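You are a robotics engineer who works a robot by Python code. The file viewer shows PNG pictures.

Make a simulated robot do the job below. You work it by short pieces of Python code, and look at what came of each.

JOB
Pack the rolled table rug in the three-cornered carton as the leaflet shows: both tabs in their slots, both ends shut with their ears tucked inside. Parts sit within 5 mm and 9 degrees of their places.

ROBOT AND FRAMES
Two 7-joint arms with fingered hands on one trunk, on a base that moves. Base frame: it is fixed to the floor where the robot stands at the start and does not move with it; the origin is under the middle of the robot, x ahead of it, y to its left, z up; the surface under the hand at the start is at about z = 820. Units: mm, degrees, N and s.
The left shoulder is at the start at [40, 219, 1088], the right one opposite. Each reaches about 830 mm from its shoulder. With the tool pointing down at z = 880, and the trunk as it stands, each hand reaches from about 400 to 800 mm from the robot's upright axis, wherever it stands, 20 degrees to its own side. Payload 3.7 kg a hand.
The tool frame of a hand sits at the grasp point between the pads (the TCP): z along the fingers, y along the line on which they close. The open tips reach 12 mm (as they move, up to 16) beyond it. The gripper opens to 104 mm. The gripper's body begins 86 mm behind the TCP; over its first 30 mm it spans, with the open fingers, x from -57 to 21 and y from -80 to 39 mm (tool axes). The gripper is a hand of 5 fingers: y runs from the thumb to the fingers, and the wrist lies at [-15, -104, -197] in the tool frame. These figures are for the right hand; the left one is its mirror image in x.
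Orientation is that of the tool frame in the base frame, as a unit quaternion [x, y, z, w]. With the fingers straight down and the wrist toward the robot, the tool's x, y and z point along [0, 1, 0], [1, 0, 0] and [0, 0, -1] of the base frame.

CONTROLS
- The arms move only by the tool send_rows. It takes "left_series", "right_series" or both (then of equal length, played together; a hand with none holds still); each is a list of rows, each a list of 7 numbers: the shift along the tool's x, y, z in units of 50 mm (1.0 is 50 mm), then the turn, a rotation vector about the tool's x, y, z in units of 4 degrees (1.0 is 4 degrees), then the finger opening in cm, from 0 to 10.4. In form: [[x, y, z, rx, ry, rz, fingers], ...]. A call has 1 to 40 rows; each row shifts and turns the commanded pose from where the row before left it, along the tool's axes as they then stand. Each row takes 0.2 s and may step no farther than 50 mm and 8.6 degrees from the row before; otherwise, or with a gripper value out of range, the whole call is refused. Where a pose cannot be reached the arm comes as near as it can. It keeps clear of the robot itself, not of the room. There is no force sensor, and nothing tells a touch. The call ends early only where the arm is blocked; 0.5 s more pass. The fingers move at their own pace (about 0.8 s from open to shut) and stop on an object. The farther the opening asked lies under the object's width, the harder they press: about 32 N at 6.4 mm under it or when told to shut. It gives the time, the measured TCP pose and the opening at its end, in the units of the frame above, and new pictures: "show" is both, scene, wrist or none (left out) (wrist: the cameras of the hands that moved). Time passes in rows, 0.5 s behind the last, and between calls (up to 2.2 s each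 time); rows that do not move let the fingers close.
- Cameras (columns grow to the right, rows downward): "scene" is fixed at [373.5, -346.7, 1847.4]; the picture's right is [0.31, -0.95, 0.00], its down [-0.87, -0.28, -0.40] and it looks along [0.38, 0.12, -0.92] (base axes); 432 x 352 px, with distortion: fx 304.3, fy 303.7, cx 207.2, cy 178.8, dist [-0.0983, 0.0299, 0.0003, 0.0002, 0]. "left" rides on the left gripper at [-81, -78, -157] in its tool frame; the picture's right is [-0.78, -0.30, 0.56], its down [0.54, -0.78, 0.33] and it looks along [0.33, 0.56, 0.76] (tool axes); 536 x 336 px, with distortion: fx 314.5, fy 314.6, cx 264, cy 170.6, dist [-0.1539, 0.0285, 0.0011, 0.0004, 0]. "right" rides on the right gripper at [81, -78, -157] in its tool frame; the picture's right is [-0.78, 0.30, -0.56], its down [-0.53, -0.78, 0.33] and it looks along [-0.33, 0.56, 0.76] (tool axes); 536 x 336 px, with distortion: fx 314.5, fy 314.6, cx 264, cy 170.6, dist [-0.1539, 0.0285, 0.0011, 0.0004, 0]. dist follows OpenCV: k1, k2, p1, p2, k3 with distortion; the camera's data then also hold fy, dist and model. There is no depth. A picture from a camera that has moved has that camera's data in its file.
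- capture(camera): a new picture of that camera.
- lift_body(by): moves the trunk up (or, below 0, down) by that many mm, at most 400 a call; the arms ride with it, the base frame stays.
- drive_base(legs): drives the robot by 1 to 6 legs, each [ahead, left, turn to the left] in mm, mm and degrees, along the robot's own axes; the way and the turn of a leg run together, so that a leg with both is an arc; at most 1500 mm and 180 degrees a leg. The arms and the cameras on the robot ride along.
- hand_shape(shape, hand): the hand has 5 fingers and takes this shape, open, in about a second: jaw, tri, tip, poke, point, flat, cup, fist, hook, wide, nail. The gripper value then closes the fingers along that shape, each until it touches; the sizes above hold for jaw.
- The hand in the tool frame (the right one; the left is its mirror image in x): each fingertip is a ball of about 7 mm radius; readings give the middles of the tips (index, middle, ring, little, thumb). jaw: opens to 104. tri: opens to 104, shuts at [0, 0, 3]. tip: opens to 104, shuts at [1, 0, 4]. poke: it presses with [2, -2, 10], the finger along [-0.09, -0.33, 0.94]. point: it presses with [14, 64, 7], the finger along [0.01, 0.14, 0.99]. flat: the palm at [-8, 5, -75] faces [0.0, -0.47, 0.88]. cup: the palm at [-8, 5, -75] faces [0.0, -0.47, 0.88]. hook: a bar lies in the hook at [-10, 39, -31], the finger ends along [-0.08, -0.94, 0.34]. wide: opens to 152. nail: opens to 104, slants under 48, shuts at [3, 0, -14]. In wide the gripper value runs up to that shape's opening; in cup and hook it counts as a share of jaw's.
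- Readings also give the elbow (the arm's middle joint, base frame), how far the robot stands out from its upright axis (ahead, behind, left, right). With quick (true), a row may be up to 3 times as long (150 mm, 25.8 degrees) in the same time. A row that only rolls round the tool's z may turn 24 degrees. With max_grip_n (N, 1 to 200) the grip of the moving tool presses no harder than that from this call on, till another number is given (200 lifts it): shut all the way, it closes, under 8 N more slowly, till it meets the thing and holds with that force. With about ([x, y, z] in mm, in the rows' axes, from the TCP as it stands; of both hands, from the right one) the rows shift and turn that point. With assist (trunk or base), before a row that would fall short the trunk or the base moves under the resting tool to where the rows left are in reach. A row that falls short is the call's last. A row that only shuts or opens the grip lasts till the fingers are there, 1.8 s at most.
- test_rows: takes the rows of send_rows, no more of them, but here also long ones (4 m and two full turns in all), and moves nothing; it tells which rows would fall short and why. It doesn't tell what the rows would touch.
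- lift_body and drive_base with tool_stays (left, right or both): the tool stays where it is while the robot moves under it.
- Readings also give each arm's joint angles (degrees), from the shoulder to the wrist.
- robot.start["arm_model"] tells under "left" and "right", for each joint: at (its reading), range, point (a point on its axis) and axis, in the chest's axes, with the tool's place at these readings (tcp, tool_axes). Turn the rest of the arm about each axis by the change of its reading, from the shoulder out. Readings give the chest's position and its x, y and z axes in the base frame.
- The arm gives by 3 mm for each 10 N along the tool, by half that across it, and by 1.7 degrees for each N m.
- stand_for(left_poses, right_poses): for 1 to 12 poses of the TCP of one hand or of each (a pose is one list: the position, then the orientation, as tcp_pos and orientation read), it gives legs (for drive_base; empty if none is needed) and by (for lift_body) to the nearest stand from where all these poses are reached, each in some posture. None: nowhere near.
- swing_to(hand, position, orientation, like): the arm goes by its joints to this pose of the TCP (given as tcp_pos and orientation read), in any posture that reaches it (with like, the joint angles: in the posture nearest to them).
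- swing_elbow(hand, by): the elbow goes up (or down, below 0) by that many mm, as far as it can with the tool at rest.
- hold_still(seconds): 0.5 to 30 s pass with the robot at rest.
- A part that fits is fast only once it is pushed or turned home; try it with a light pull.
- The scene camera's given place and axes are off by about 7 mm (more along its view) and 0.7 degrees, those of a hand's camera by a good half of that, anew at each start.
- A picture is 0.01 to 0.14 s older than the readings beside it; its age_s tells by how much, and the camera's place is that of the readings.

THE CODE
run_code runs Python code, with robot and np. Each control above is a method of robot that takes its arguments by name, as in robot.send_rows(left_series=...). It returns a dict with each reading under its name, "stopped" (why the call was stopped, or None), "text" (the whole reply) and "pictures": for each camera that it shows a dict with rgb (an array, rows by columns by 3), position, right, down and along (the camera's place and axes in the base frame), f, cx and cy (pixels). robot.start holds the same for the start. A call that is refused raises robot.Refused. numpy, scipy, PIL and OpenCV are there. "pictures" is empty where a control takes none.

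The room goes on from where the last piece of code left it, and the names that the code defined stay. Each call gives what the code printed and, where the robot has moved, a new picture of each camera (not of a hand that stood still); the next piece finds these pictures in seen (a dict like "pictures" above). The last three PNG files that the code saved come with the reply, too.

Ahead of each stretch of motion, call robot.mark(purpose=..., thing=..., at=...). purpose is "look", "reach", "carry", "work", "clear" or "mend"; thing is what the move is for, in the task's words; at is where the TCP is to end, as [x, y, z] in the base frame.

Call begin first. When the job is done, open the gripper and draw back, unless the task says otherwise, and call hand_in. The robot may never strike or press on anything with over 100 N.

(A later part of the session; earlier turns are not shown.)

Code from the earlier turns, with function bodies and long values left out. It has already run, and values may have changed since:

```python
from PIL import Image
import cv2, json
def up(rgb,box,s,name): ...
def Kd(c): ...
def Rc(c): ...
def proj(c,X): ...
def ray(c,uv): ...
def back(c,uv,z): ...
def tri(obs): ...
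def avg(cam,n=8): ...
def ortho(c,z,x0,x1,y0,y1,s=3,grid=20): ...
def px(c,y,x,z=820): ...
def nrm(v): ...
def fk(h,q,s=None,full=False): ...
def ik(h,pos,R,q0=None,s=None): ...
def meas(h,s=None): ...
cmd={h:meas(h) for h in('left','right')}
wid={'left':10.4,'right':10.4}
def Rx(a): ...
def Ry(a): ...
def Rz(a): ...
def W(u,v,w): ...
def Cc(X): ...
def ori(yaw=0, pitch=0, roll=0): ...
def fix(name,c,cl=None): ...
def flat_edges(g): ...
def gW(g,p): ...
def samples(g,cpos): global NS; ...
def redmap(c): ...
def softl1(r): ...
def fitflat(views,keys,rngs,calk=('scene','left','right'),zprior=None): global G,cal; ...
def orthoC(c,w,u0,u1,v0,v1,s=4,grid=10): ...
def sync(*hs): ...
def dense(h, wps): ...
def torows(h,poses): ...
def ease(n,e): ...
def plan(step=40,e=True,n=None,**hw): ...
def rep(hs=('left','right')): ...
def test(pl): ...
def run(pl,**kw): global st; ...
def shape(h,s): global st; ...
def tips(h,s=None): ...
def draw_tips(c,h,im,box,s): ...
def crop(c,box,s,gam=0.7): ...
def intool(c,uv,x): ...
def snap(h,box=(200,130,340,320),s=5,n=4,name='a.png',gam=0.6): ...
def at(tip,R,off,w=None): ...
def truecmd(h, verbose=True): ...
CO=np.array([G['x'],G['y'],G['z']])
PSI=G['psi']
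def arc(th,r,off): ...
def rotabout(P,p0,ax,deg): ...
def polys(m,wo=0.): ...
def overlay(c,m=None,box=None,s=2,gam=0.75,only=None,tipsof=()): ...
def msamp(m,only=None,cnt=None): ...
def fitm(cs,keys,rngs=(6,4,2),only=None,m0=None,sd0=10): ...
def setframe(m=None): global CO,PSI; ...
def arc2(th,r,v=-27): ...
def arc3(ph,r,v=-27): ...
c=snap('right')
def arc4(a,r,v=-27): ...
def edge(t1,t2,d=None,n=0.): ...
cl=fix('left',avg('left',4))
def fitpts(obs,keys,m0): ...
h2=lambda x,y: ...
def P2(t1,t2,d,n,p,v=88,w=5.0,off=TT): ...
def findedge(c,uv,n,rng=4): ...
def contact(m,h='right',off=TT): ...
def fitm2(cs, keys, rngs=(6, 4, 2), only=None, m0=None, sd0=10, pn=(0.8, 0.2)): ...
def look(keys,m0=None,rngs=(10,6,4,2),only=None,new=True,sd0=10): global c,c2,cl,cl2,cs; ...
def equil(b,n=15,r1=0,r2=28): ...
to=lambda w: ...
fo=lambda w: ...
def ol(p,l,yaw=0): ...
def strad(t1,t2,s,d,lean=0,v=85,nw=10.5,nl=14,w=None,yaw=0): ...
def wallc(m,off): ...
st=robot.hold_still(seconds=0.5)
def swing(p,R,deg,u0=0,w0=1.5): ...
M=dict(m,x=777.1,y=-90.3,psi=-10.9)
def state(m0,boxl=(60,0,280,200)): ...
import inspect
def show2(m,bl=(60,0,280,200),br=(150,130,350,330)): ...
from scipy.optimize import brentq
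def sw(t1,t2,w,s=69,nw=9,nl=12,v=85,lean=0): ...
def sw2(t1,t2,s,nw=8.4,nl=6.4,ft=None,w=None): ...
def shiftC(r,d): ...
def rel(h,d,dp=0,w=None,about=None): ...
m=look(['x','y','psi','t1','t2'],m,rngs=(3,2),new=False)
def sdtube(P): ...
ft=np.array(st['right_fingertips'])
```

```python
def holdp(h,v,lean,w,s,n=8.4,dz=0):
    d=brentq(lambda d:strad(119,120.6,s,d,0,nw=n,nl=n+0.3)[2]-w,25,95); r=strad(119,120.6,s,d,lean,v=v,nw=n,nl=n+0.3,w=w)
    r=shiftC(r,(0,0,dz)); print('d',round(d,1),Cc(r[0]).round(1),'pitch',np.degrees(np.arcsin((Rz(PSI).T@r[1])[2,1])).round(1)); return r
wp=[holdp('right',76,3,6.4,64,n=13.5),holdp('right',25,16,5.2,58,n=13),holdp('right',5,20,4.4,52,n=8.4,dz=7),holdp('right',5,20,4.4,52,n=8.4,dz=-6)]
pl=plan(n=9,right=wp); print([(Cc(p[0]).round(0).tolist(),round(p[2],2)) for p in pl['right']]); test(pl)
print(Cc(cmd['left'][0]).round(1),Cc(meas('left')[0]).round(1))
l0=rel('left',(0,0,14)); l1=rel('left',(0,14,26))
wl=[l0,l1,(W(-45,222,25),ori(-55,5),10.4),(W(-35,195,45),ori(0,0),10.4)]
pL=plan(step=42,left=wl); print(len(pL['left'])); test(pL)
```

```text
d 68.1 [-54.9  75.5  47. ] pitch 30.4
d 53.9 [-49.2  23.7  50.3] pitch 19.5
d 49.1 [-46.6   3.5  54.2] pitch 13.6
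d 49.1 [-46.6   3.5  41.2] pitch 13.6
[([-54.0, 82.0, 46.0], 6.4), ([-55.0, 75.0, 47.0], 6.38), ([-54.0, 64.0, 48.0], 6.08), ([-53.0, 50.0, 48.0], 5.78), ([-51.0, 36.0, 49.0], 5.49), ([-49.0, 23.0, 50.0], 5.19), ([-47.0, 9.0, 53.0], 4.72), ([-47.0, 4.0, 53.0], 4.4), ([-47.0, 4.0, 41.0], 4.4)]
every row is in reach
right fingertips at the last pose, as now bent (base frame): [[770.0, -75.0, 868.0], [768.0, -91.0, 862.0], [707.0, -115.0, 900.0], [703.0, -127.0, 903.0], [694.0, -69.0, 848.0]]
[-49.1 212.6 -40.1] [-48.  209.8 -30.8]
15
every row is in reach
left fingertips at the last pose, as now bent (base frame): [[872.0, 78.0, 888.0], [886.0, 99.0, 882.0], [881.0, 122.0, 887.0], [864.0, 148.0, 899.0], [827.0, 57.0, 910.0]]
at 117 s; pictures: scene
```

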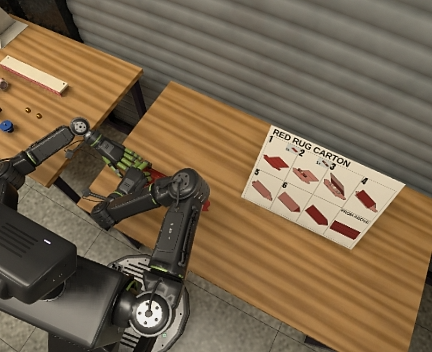

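```python
def quant(pl):
    for h,P in pl.items():
        w=wid[h]; out=[]; fin=P[-1][2]
        for i,p in enumerate(P):
            t=p[2]
            if abs(t-w)>=0.32 and (abs(fin-t)>=0.32 or abs(fin-t)<1e-6): w=t
            elif abs(fin-t)<0.32 and abs(t-w)>=0.16 and abs(fin-w)>=0.3: w=fin
            out.append((p[0],p[1],round(w,2)))
        pl[h]=out
    return pl
wp=[holdp('right',79,2,6.4,64,n=13.5,dz=3),holdp('right',25,16,5.2,58,n=13,dz=2),holdp('right',5,20,4.4,52,n=8.4,dz=7)]
pl=quant(plan(n=7,right=wp)); pl['right']+=[holdp('right',5,20,4.4,52,n=8.4,dz=0),holdp('right',5,20,4.4,52,n=8.4,dz=-6)]
print([(Cc(p[0]).round(0).tolist(),round(p[2],2)) for p in pl['right']])
robot.mark(purpose='reach',thing='middle of the carton, to hold it down',at=[float(x) for x in pl['right'][-1][0]])
r=run(pl)
m=look(['x','y','psi','t1','t2'],M,rngs=(4,3,2)); 
ft=np.array(st['right_fingertips']); print(ft); wallc(m,ft[0]);wallc(m,ft[1]);contact(m,off=ft[4])
Image.fromarray(np.hstack([crop(cl,(200,0,280,90),9,0.6),crop(c,(150,216,290,336),6,0.6)[:810] if False else cv2.resize(crop(c,(150,216,290,336),6,0.6),(945,810))])).save('c.png')
```

```text
d 68.1 [-54.9  78.6  50. ] pitch 30.4
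d 53.9 [-49.2  23.7  52.3] pitch 19.5
d 49.1 [-46.6   3.5  54.2] pitch 13.6
d 49.1 [-46.6   3.5  47.2] pitch 13.6
d 49.1 [-46.6   3.5  41.2] pitch 13.6
[([-55.0, 82.0, 49.0], 6.4), ([-55.0, 74.0, 51.0], 6.4), ([-53.0, 58.0, 51.0], 5.89), ([-51.0, 39.0, 52.0], 5.53), ([-49.0, 22.0, 52.0], 5.14), ([-48.0, 10.0, 53.0], 4.4), ([-47.0, 4.0, 54.0], 4.4), ([-47.0, 4.0, 47.0], 4.4), ([-47.0, 4.0, 41.0], 4.4)]
t 119.4 stopped None
right C [-47.5   6.7  55.2] err [-0.9  3.2 14. ] rot [-0.9 -1.7  0.1] w 43.9 q [ 101.   32. -120.  136. -156.   81.  -45.]
[71, 69] med px 0.3 {'x': (776.9, 0.9), 'y': (-91.9, 0.8), 'psi': (-10.9, 0.2), 't1': (118.3, 0.2), 't2': (122.8, 0.2)}
[[  7.7  28.3   4.4]
 [ -9.3  30.2   4. ]
 [-25.7  -7.  -57. ]
 [-35.8  -8.5 -62.3]
 [  0.7 -30.3   3.4]]
s,nw 62.3 10.9
s,nw 56.8 11.7
d,n,v 45.2 15.7 9.9
at 119 s; pictures: scene, right, a.png, b.png, c.png
```

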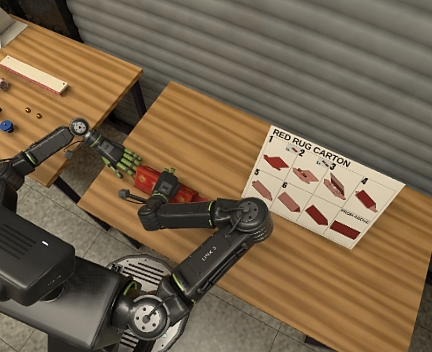

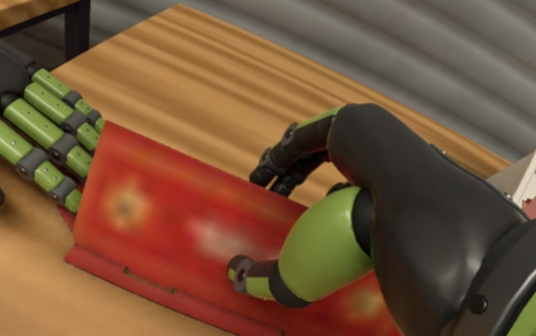

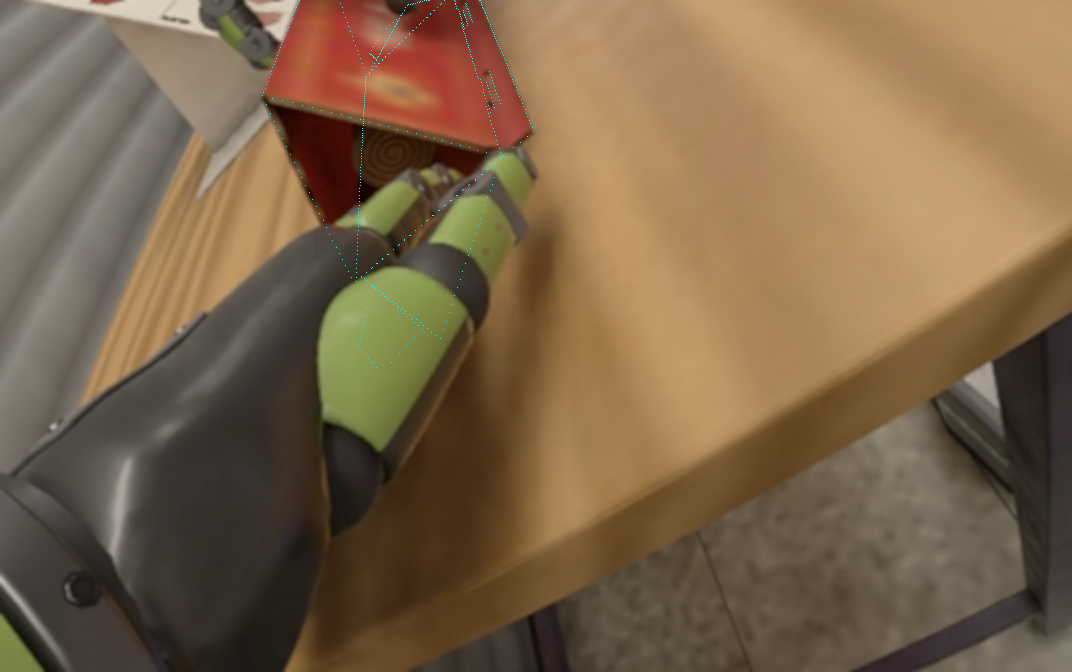

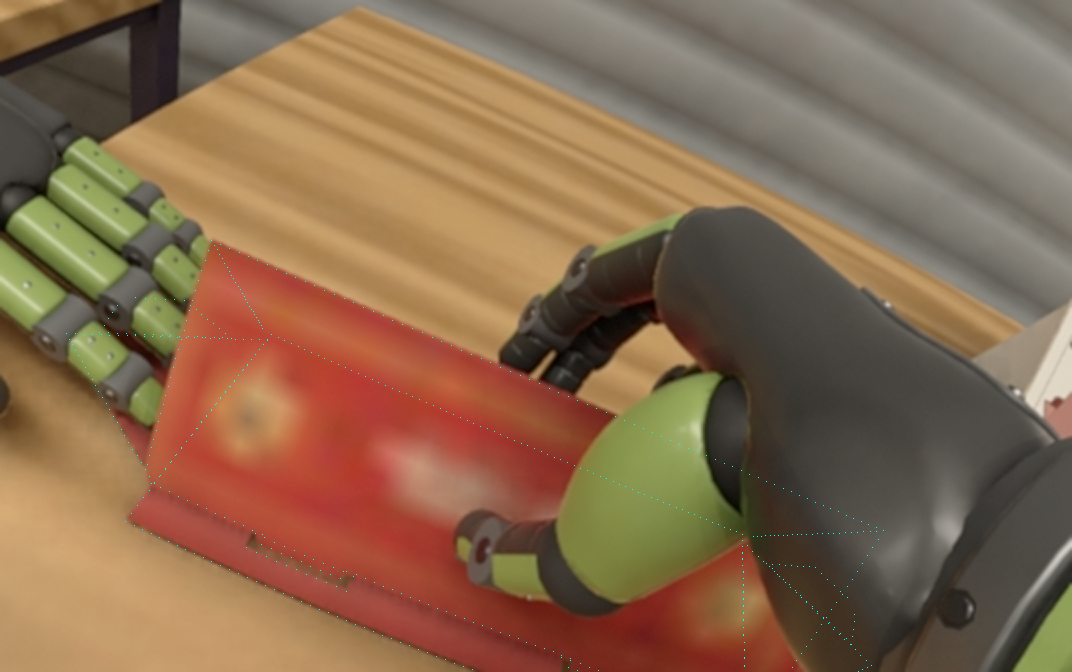

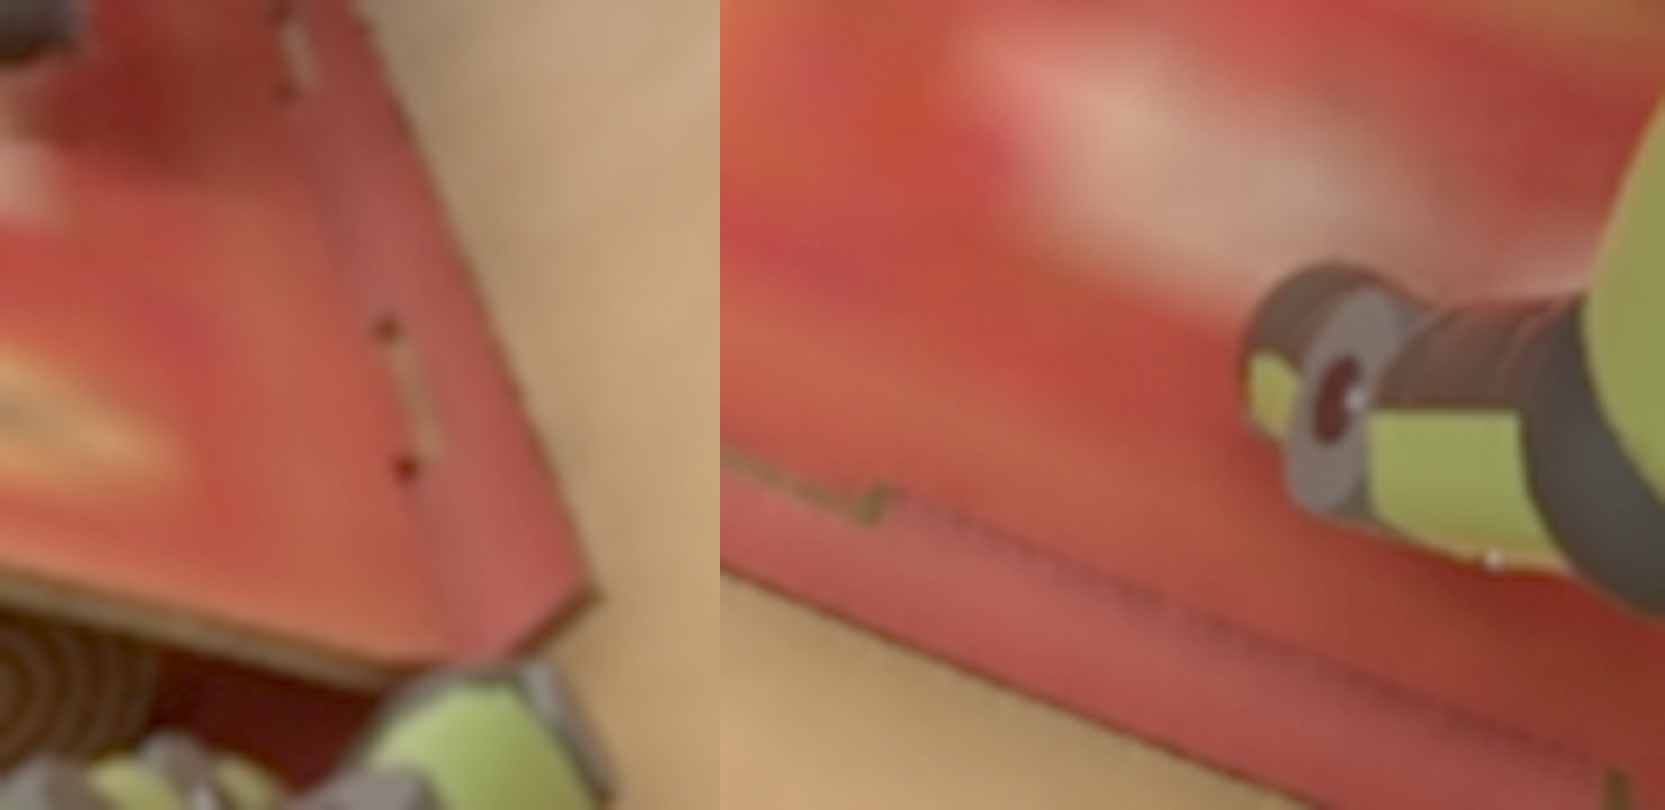

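```python
print(st['text']); truecmd('right')
print(Cc(tips('right')).round(1))
Image.fromarray(np.hstack([overlay(cl2,m,(80,0,200,100),8,0.6,only=['wall'],tipsof=['right']),overlay(c2,m,(240,130,360,230),8,0.5,only=['wall'],tipsof=['right'])])).save('a.png')
print(np.round(robot.start['arm_model']['right'][0]['range']) if isinstance(robot.start['arm_model']['right'],list) else robot.start['arm_model']['right'])
```

```text
t: 119.4
left_tcp_pos: [768.2, 125.9, 786.8]
left_orientation: [0.991, -0.093, 0.0, 0.097]
left_width: 96.3
left_shape: flat
left_fingertips: [[-11.8, 95.9, -25.2], [12.3, 106.9, -20.5], [33.0, 96.9, -24.7], [54.8, 75.6, -35.7], [-40.6, 56.4, -47.1]]
left_joint angles: [54.3, 42.0, -58.4, 81.4, 109.2, -74.8, -74.8]
left_elbow: [554.8, 400.3, 960.6]
right_tcp_pos: [731.7, -74.7, 873.7]
right_orientation: [0.738, 0.642, 0.21, -0.004]
right_width: 43.9
right_shape: tri
right_fingertips: [[7.7, 28.3, 4.4], [-9.3, 30.2, 4.0], [-25.7, -7.0, -57.0], [-35.8, -8.5, -62.3], [0.7, -30.3, 3.4]]
right_joint angles: [101.3, 32.0, -119.9, 135.6, -156.5, 80.6, -45.3]
right_elbow: [614.0, -393.4, 1141.9]
right joints allow a turn about the tool's z of: [280.0, -10.0]
trunk travel left (down, up): [-332.0, 140.0]
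robot x, y, heading: [299.9, -16.8, -0.3]
stands out: [555.0, 384.0, 498.0, 444.0]
chest position: [299.0, -15.5, 1097.4]
chest axes: [[1.0, -0.0063, 0.0023], [0.0063, 1.0, -0.0017], [-0.0022, 0.0017, 1.0]]
right true cmd [-46.7   4.6  41.7] mine [-46.6   3.5  41.2] meas [-47.5   6.7  55.2]
[[-19.9  15.6  61.1]
 [-16.6  -0.6  56.6]
 [-66.  -36.3  97.2]
 [-67.8 -47.6  98.5]
 [-76.    8.3  44.3]]
{'at': [92.98, 42.47, -49.1, 110.43, -108.82, 112.6, -124.8], 'range': [[-66.0, 170.0], [-23.0, 147.0], [-147.0, 147.0], [2.0, 144.0], [-164.0, 164.0], [-115.0, 115.0], [-172.0, 172.0]], 'point': [[37.5, -150.2, 0.7], [37.5, -218.8, 0.8], [107.6, -283.0, 4.6], [280.6, -421.8, 27.2], [315.3, -359.5, 91.2], [352.6, -208.5, 215.5], [385.8, -208.5, 171.7]], 'axis': [[0.0, -1.0, 0.0004], [0.0543, -0.0004, -0.9985], [0.7366, -0.6752, 0.0403], [-0.4824, -0.4827, 0.7309], [0.1872, 0.7584, 0.6244], [-0.6543, 0.5704, -0.4966], [0.6045, -0.0002, -0.7966]], 'slides': [False, False, False, False, False, False, False], 'tcp': [457.7, -193.5, 18.6], 'tool_axes': [[-0.0003, 1.0, -0.0004], [1.0, 0.0003, 0.0034], [0.0034, -0.0004, -1.0]]}
at 119 s; pictures: scene, a.png
```

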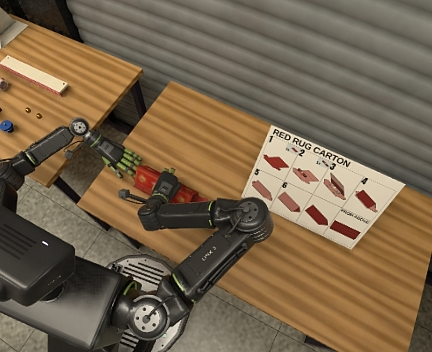

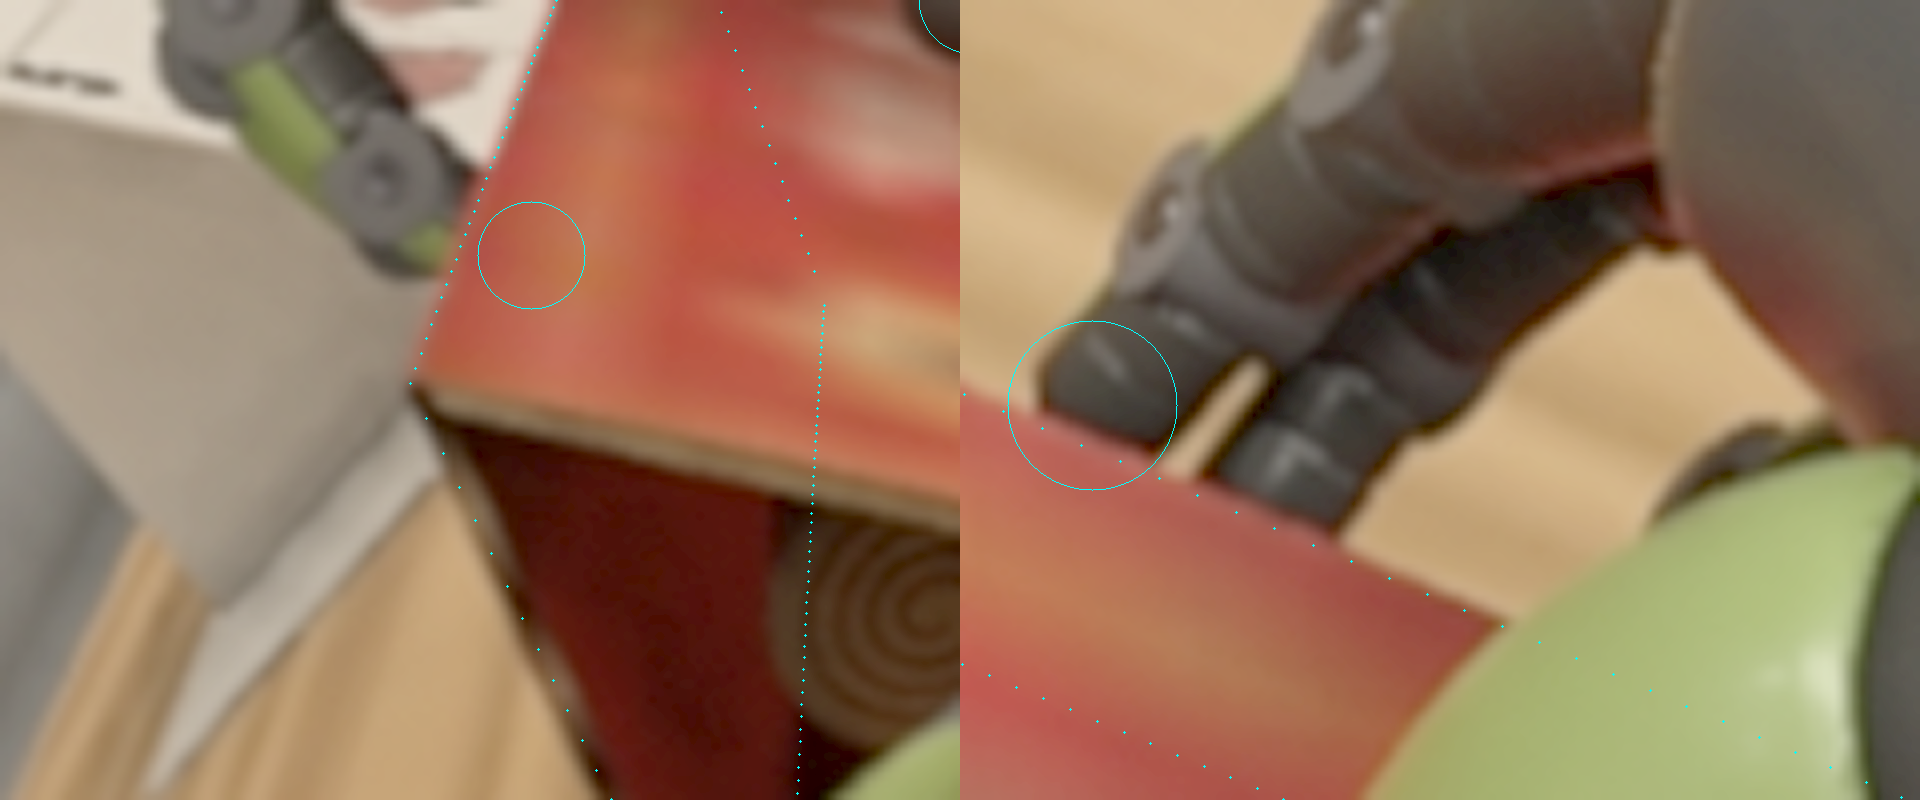

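```python
pL=plan(step=42,left=wl); n=len(pL['left'])
a=rel('right',(1.5,0,3),w=4.4); b=rel('right',(3,0,6),w=3.7); c3=rel('right',(3,0,6),w=3.0)
pl={'left':pL['left'],'right':[a,b]+[c3]*(n-2)}
print([(Cc(p[0]).round(0).tolist()) for p in pl['left']][:5])
robot.mark(purpose='reach',thing='left ear',at=[float(x) for x in pl['left'][-1][0]])
r=run(pl,max_grip_n=12)
shape('left','nail')
r=st
m=look(['x','y','psi','t1','t2'],M,rngs=(4,3,2)); 
ft=np.array(st['right_fingertips']); print(ft); wallc(m,ft[0]);wallc(m,ft[1]);contact(m,off=ft[4]); rep()
```

```text
[[-49.0, 214.0, -23.0], [-49.0, 227.0, -8.0], [-49.0, 226.0, 3.0], [-48.0, 225.0, 11.0], [-47.0, 224.0, 18.0]]
t 123.4 stopped None
left C [-33.3 195.3  46.1] err [1.7 0.3 1.1] rot [-0.2 -0.3  0. ] w 96.3 q [ 61.  42. -63. 119.  43. -85.  56.]
right C [-42.8   6.   56.1] err [0.8 2.5 8.9] rot [-0.5 -0.7  0.2] w 34.3 q [ 102.   33. -120.  135. -155.   79.  -46.]
99.8 [[-0.5, 57.8, 2.1], [8.8, -3.9, -44.2], [24.9, -7.0, -52.0], [37.2, -7.7, -55.3], [-8.1, -51.5, 3.8]]
[96, 88] med px 0.44 {'x': (776.8, 0.7), 'y': (-89.9, 0.7), 'psi': (-10.6, 0.2), 't1': (118.7, 0.1), 't2': (122.3, 0.2)}
[[  7.6  20.9   3.1]
 [ -9.   23.3   3.5]
 [-25.4  -5.8 -61.9]
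 [-36.8  -6.2 -65.9]
 [  0.6 -24.1   2.2]]
s,nw 63.1 9.4
s,nw 56.8 10.3
d,n,v 35.9 7.8 7.2
left C [-33.4 195.1  45.9] err [1.6 0.1 0.9] rot [-0.2 -0.3 -0.1] w 99.8 q [ 61.  42. -63. 119.  43. -85.  56.]
right C [-42.8   6.   56.1] err [0.8 2.5 8.9] rot [-0.5 -0.7  0.2] w 34.3 q [ 102.   33. -120.  135. -155.   79.  -46.]
at 124 s; pictures: scene, right, left, a.png, b.png
```

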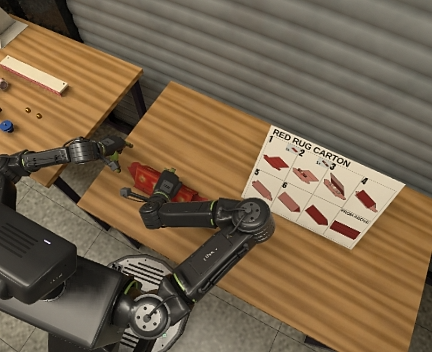

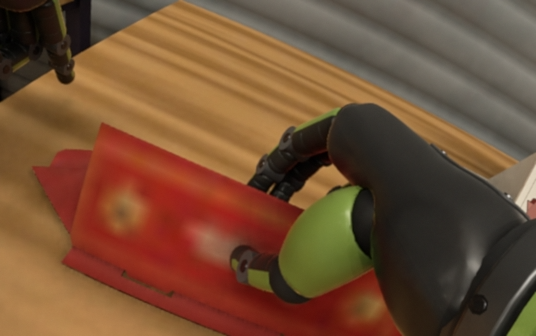

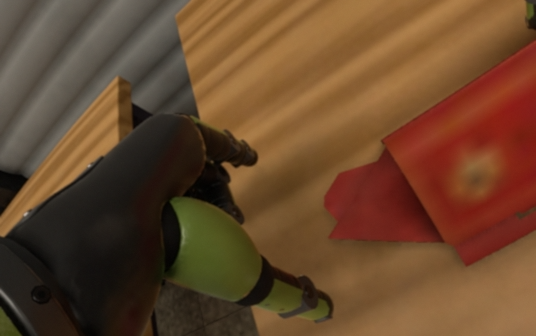

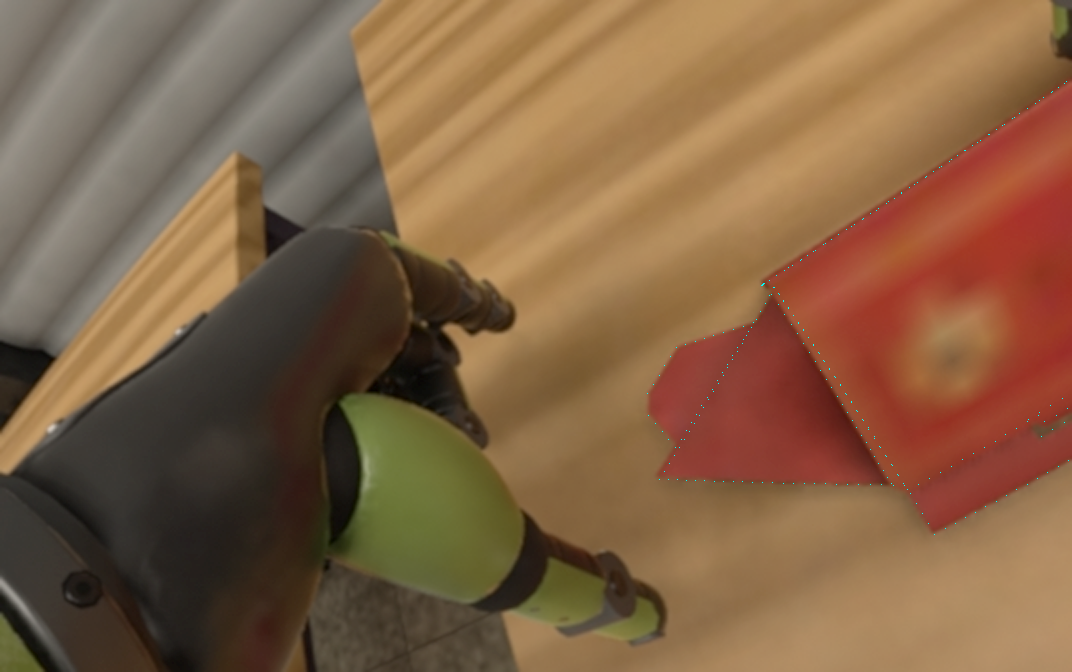

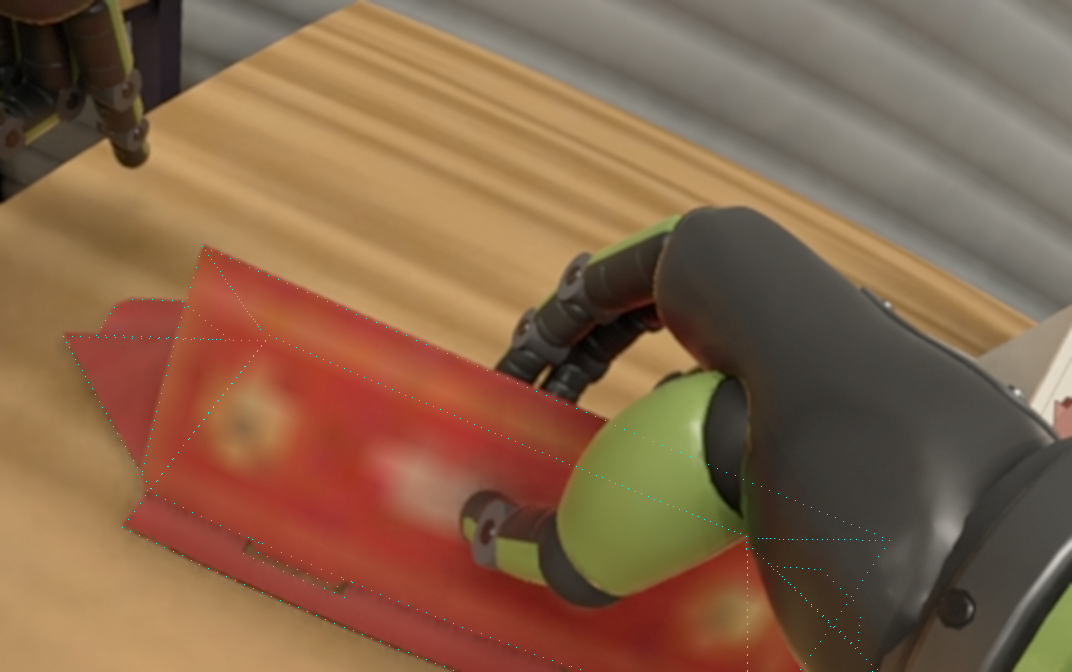

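```python
M.update({k:m[k] for k in('x','y','psi')}); M.update(t1=118.8,t2=121.5); setframe()
def EP(a,x,w,s=1): return (-10.4-0.488*a+0.873*x, s*(123+0.873*a+0.488*x), w)
def toE(P,s=1):
    P=np.atleast_2d(P); d=np.c_[P[:,0]+10.4,s*P[:,1]-123]; return np.c_[d@[-0.488,0.873],d@[0.873,0.488],P[:,2]].round(1)
ITL=np.array([-1.6,25.2,-14.])
def ear(a,x,w,p,yaw=25,s=1,op=3.6,lean=0,off=None):
    off=(ITL*[s,1,1]) if off is None else off
    return at(EP(a,x,w,s),ol(p,-s*lean,s*yaw),off,op)
wp=[ear(31,32,32,-7,18),ear(29.5,29,17,-10)]
pl=quant(plan(n=7,left=wp)); print([(Cc(p[0]).round(0).tolist(),p[2]) for p in pl['left']])
full={'left':pl['left']+[ear(29.5,28,3,-10),ear(29.5,17,3,-10),ear(29.5,15,10,-3),ear(29.5,10,16,4),ear(29.5,3,17,5),ear(29.5,-2,18,5)]}; test(full)
```

```text
[([-31.0, 189.0, 43.0], 9.63), ([-28.0, 180.0, 39.0], 8.25), ([-25.0, 171.0, 33.0], 6.54), ([-24.0, 163.0, 26.0], 4.82), ([-24.0, 157.0, 19.0], 3.6), ([-24.0, 154.0, 12.0], 3.6), ([-25.0, 153.0, 8.0], 3.6)]
every row is in reach
left fingertips at the last pose, as now bent (base frame): [[811.0, 70.0, 823.0], [746.0, 63.0, 864.0], [737.0, 77.0, 871.0], [733.0, 88.0, 874.0], [707.0, 35.0, 811.0]]
at 124 s; pictures: scene
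```

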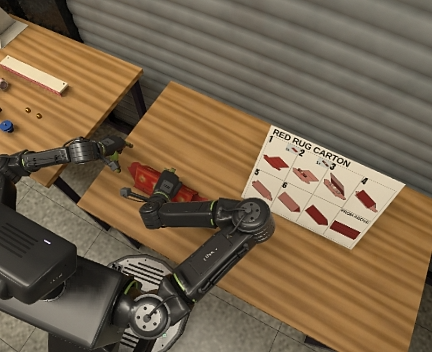

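```python
pl['left']=[(p[0],p[1],w) for p,w in zip(pl['left'],[8.2,6.0,3.6,3.6,3.6,3.6,3.6])]
robot.mark(purpose='reach',thing='left ear',at=[float(x) for x in pl['left'][-1][0]])
r=run(pl,max_grip_n=15)
print(st['left_fingertips']); print(toE(Cc(tips('left'))))
m=look(['x','y','psi'],M,rngs=(4,3,2))
def sh(m,bl,br,s=5,name='c.png',only=None):
    A=overlay(cl2,m,bl,s,0.65,only=only,tipsof=['left']); B=overlay(c2,m,br,s,0.65,only=only,tipsof=['right']); H=max(len(A),len(B))
    Image.fromarray(np.hstack([np.pad(x,((0,H-len(x)),(0,0),(0,0))) for x in(A,B)])).save(name)
sh(m,(210,150,390,310),(0,90,140,250))
```

```text
t 127.0 stopped None
left C [-24.9 153.8   7. ] err [-0.   1.  -0.6] rot [-0.1 -0.2  0.5] w 36.8 q [  62.   26.  -66.  107.   40. -103.   80.]
[[-3.4, 25.2, -13.4], [8.6, -3.7, -46.2], [25.0, -7.7, -55.8], [36.8, -8.0, -61.9], [-1.7, -26.4, -15.3]]
[[ 28.9  29.2  15.9]
 [ 42.4   7.2  53.1]
 [ 59.    6.   63.2]
 [ 70.7   7.5  69.2]
 [ 33.8 -21.1  26.6]]
[49, 20] med px 0.57 {'x': (776.3, 0.9), 'y': (-90.3, 0.8), 'psi': (-11.5, 0.2)}
at 127 s; pictures: scene, left, a.png, b.png, c.png
```

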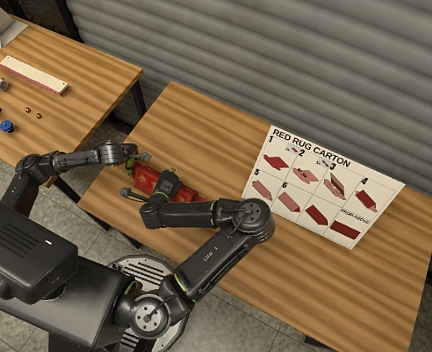

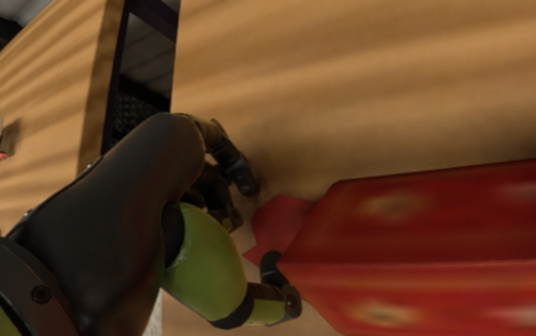

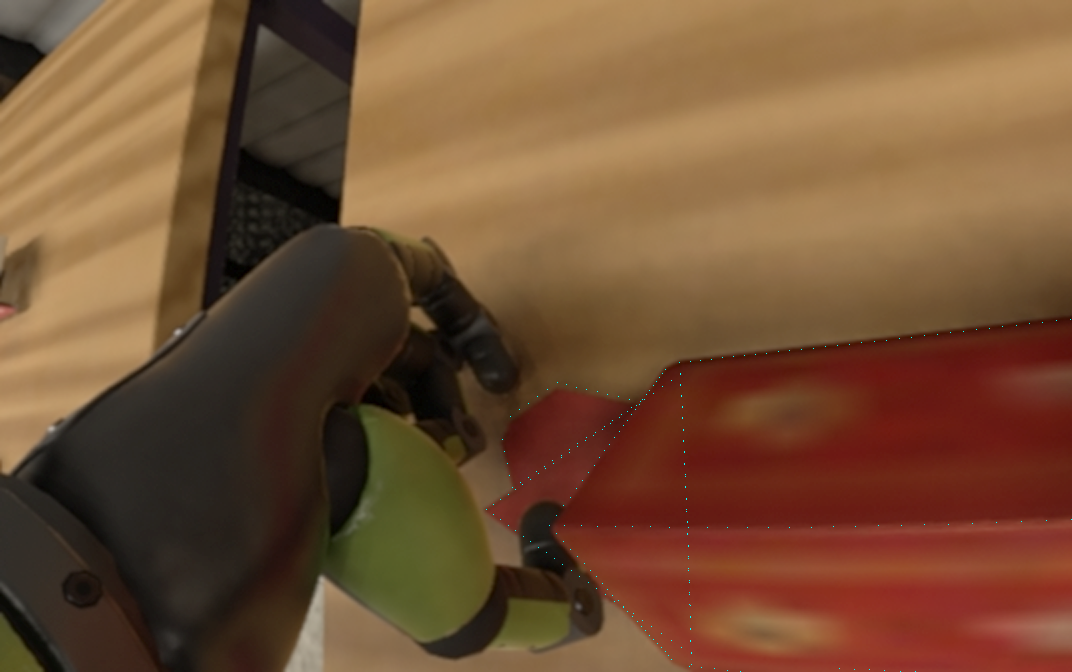

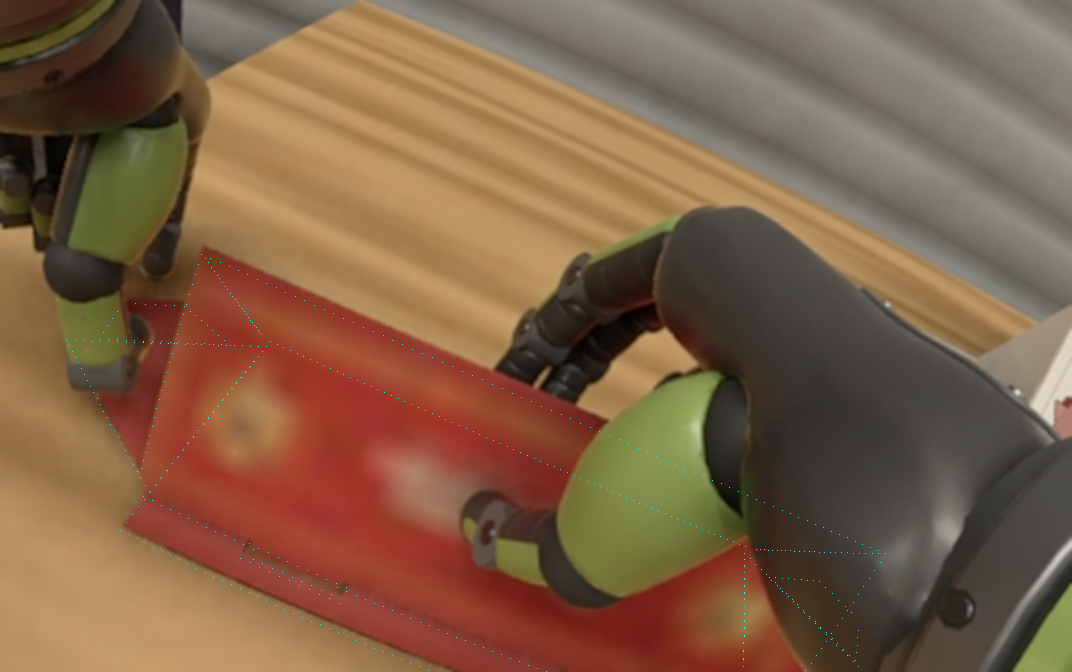

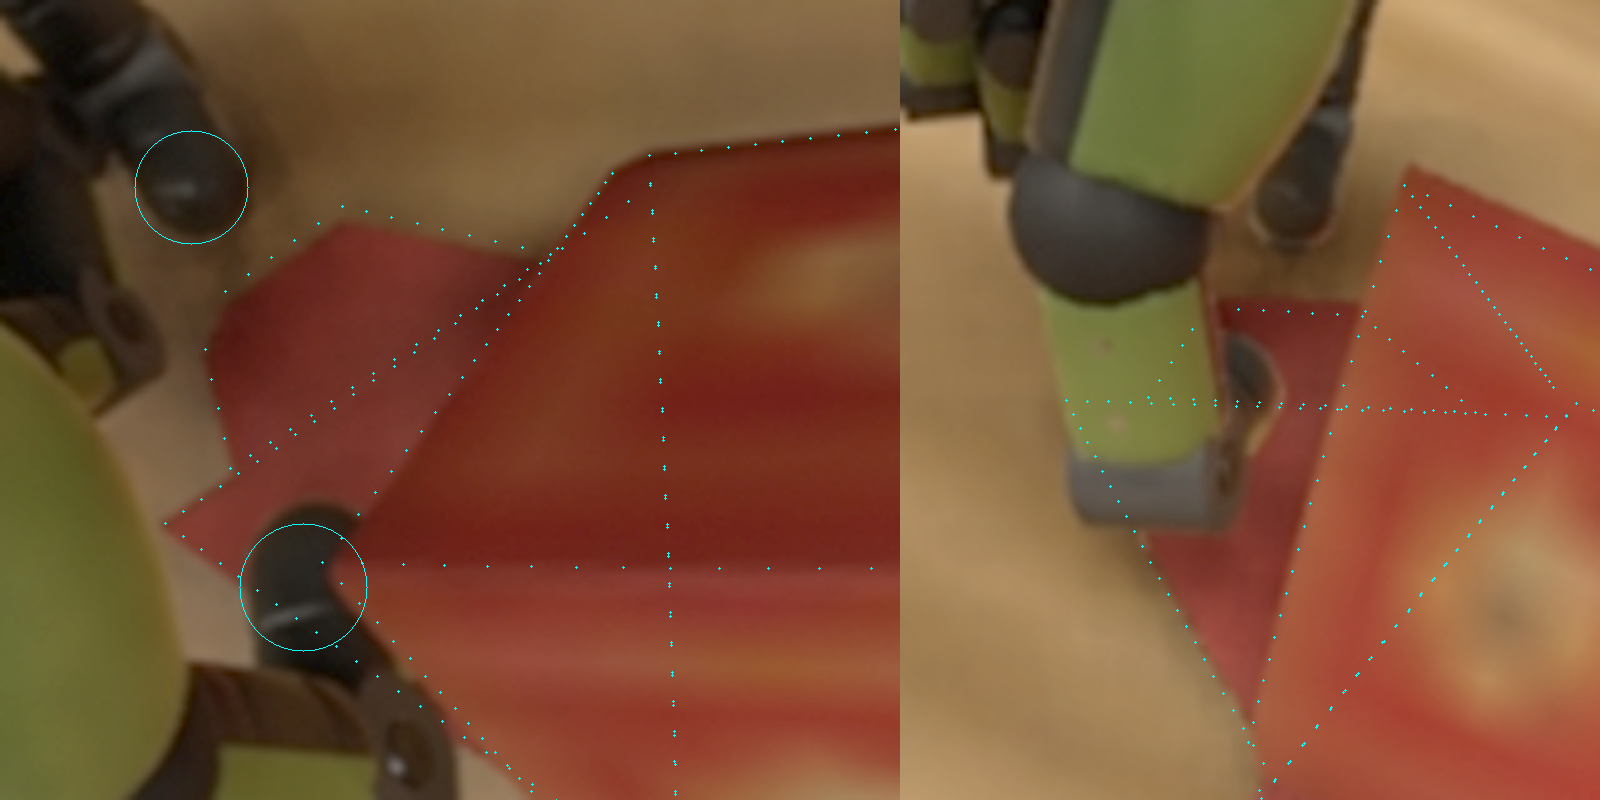

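```python
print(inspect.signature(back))
Image.fromarray(crop(cl,(230,170,330,270),10,0.55)).save('a.png')
for nm,uv in [('A',(210+343/5-.5,150+223/5-.5)),('B',(210+225/5-.5,150+305/5-.5)),('C',(210+208/5-.5,150+350/5-.5)),('e3',(210+233/5-.5,150+468/5-.5)),('apex',(210+162/5-.5,150+523/5-.5))]:
    X=back(cl,np.array([uv]),CO[2]+2.5); print(nm,Cc(X).round(1),toE(Cc(X)))
```

```text
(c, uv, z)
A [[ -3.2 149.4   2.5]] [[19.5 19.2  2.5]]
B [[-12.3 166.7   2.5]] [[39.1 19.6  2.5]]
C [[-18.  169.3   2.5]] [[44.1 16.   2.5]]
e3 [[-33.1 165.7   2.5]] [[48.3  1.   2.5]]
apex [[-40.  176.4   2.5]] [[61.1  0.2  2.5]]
at 127 s; pictures: a.png
```

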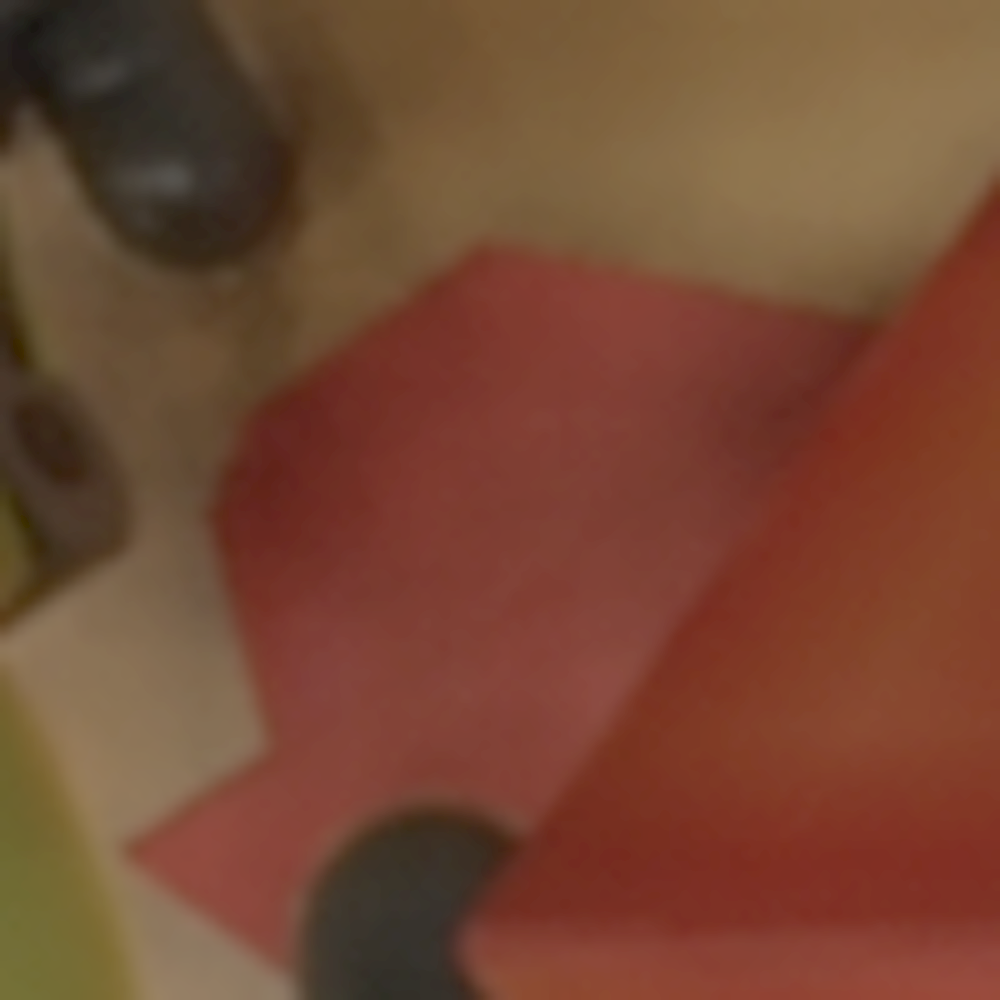

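```python
ITL=np.array([-2.6,25.2,-13.7])
rows=[ear(29.5,28.5,9,-10),ear(29.5,27,3.5,-10),ear(29.5,22,3,-10),ear(29.5,17,3,-10)]
robot.mark(purpose='work',thing='left ear',at=[float(x) for x in ear(29.5,0,18,5)[0]])
r=run({'left':rows})
def eshow(h,keys=None,m0=None,bl=None,s=1):
    global cl,c,cl2,c2
    cl=fix('left',avg('left',4)); c=fix('right',avg('right',4)); cl2,c2=cl,c
    print(st[h+'_fingertips']); print(toE(Cc(tips(h))[[0,4]],s))
    cw,co=(cl,c) if h=='left' else (c,cl); bw=(210,160,340,290) if h=='left' else (196,160,326,290)
    q=proj(co,W(-35,s*145,15))[0]; bo=(int(np.clip(q[0]-50,0,436)),int(np.clip(q[1]-50,0,236))); bo=bo+(bo[0]+100,bo[1]+100)
    A=overlay(cw,m0 or M,bw,6,0.55,only=['flapL','earL','flapR','earR'],tipsof=[h]); B=overlay(co,m0 or M,bo,8,0.55,only=['flapL','earL','flapR','earR']); H=max(len(A),len(B))
    Image.fromarray(np.hstack([np.pad(x,((0,H-len(x)),(0,0),(0,0))) for x in(A,B)])).save('c.png')
eshow('left')
```

```text
t 128.2 stopped None
left C [-29.5 149.7  -1.6] err [6.2 1.8 4.5] rot [ 0.  -1.3  0.6] w 38.3 q [  60.   27.  -66.  108.   38. -103.   81.]
[[-1.7, 26.8, -13.9], [8.6, -3.7, -46.2], [25.0, -7.7, -55.8], [36.8, -8.0, -61.9], [-1.7, -26.4, -15.3]]
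[[ 29.2  24.8   8. ]
 [ 32.6 -27.4  17.6]]
at 128 s; pictures: scene, left, c.png
```

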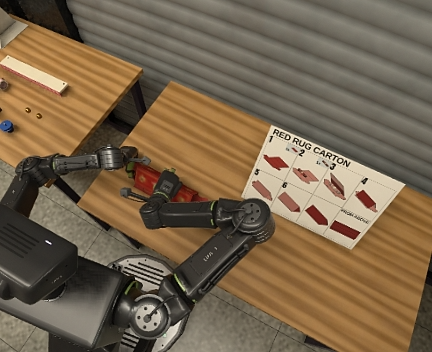

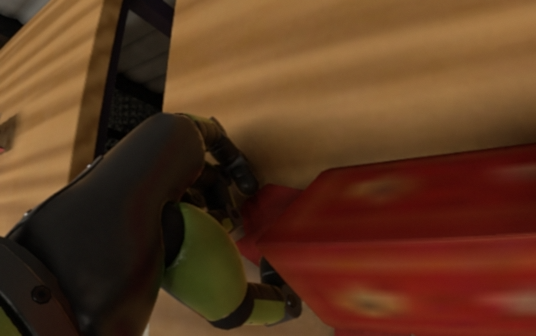

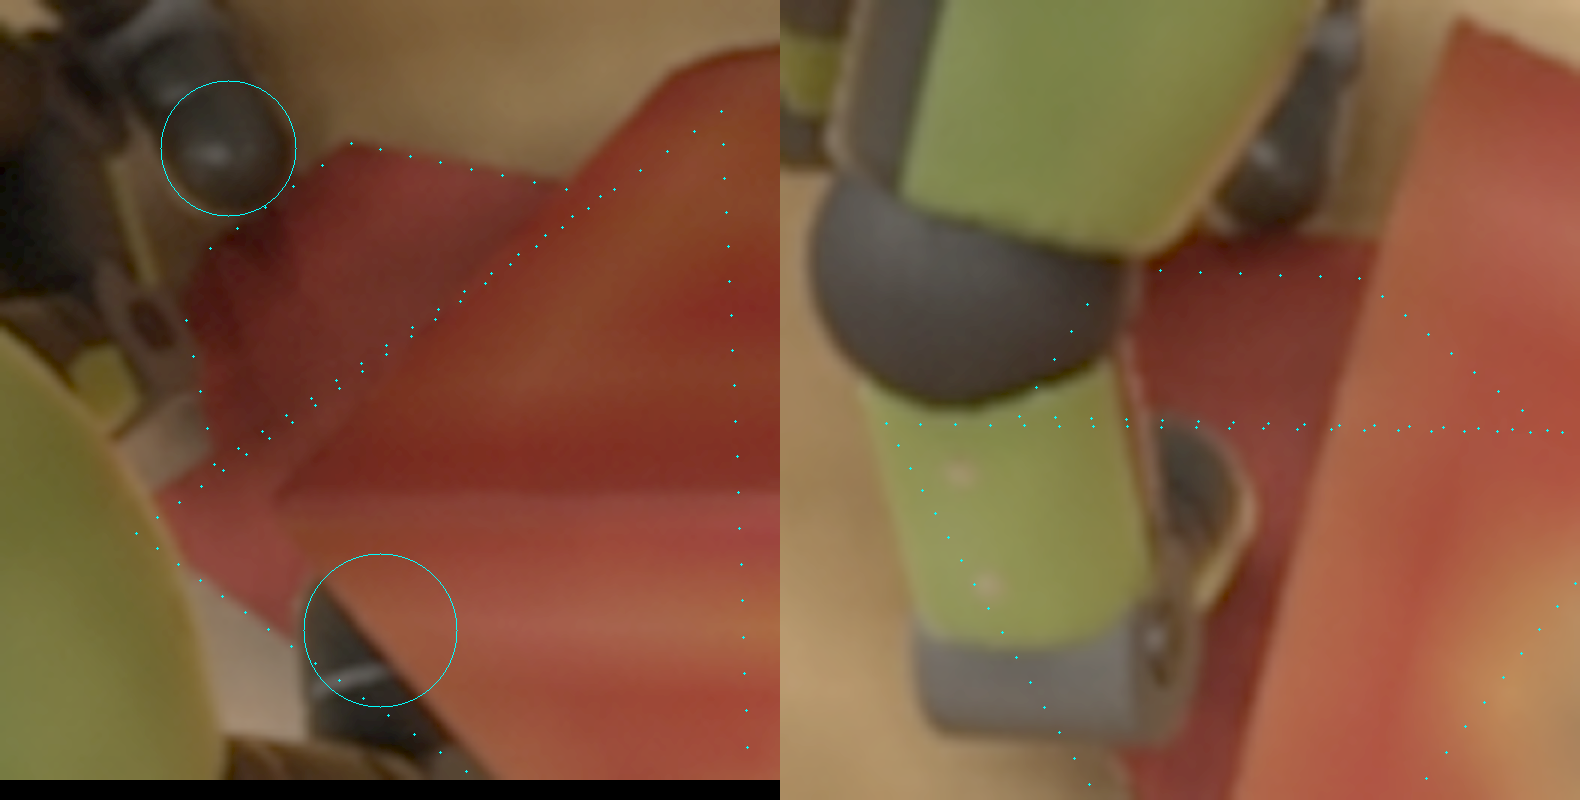

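```python
def arc(e,p,cpr,a=29.5,s=1,b=19.4,x0=0.):
    d=np.radians(p+10); er=np.radians(e)
    x=x0+(b-cpr)*np.cos(er)+5.4*np.cos(d)-6.7*np.sin(d); w=1.3+(b-cpr)*np.sin(er)+5.4*np.sin(d)+6.7*np.cos(d)
    return ear(a,x,w,p,s=s)
rows=[arc(0,-10,7.5),arc(15,-8,6.5),arc(30,-4,6),arc(45,0,5.5)]
r=run({'left':rows}); eshow('left',m0=dict(M,eL=45))
```

```text
t 129.5 stopped None
left C [-33.4 150.    5. ] err [3.1 2.7 0. ] rot [ 0.2 -0.4  0.7] w 37.0 q [  60.   27.  -71.  115.   29. -104.   86.]
[[-1.0, 26.8, -13.2], [8.6, -3.7, -46.2], [25.0, -7.7, -55.8], [36.8, -8.0, -61.9], [-1.7, -26.4, -15.3]]
[[ 32.2  19.7  18.4]
 [ 34.7 -33.5  20.1]]
at 129 s; pictures: scene, left, c.png
```

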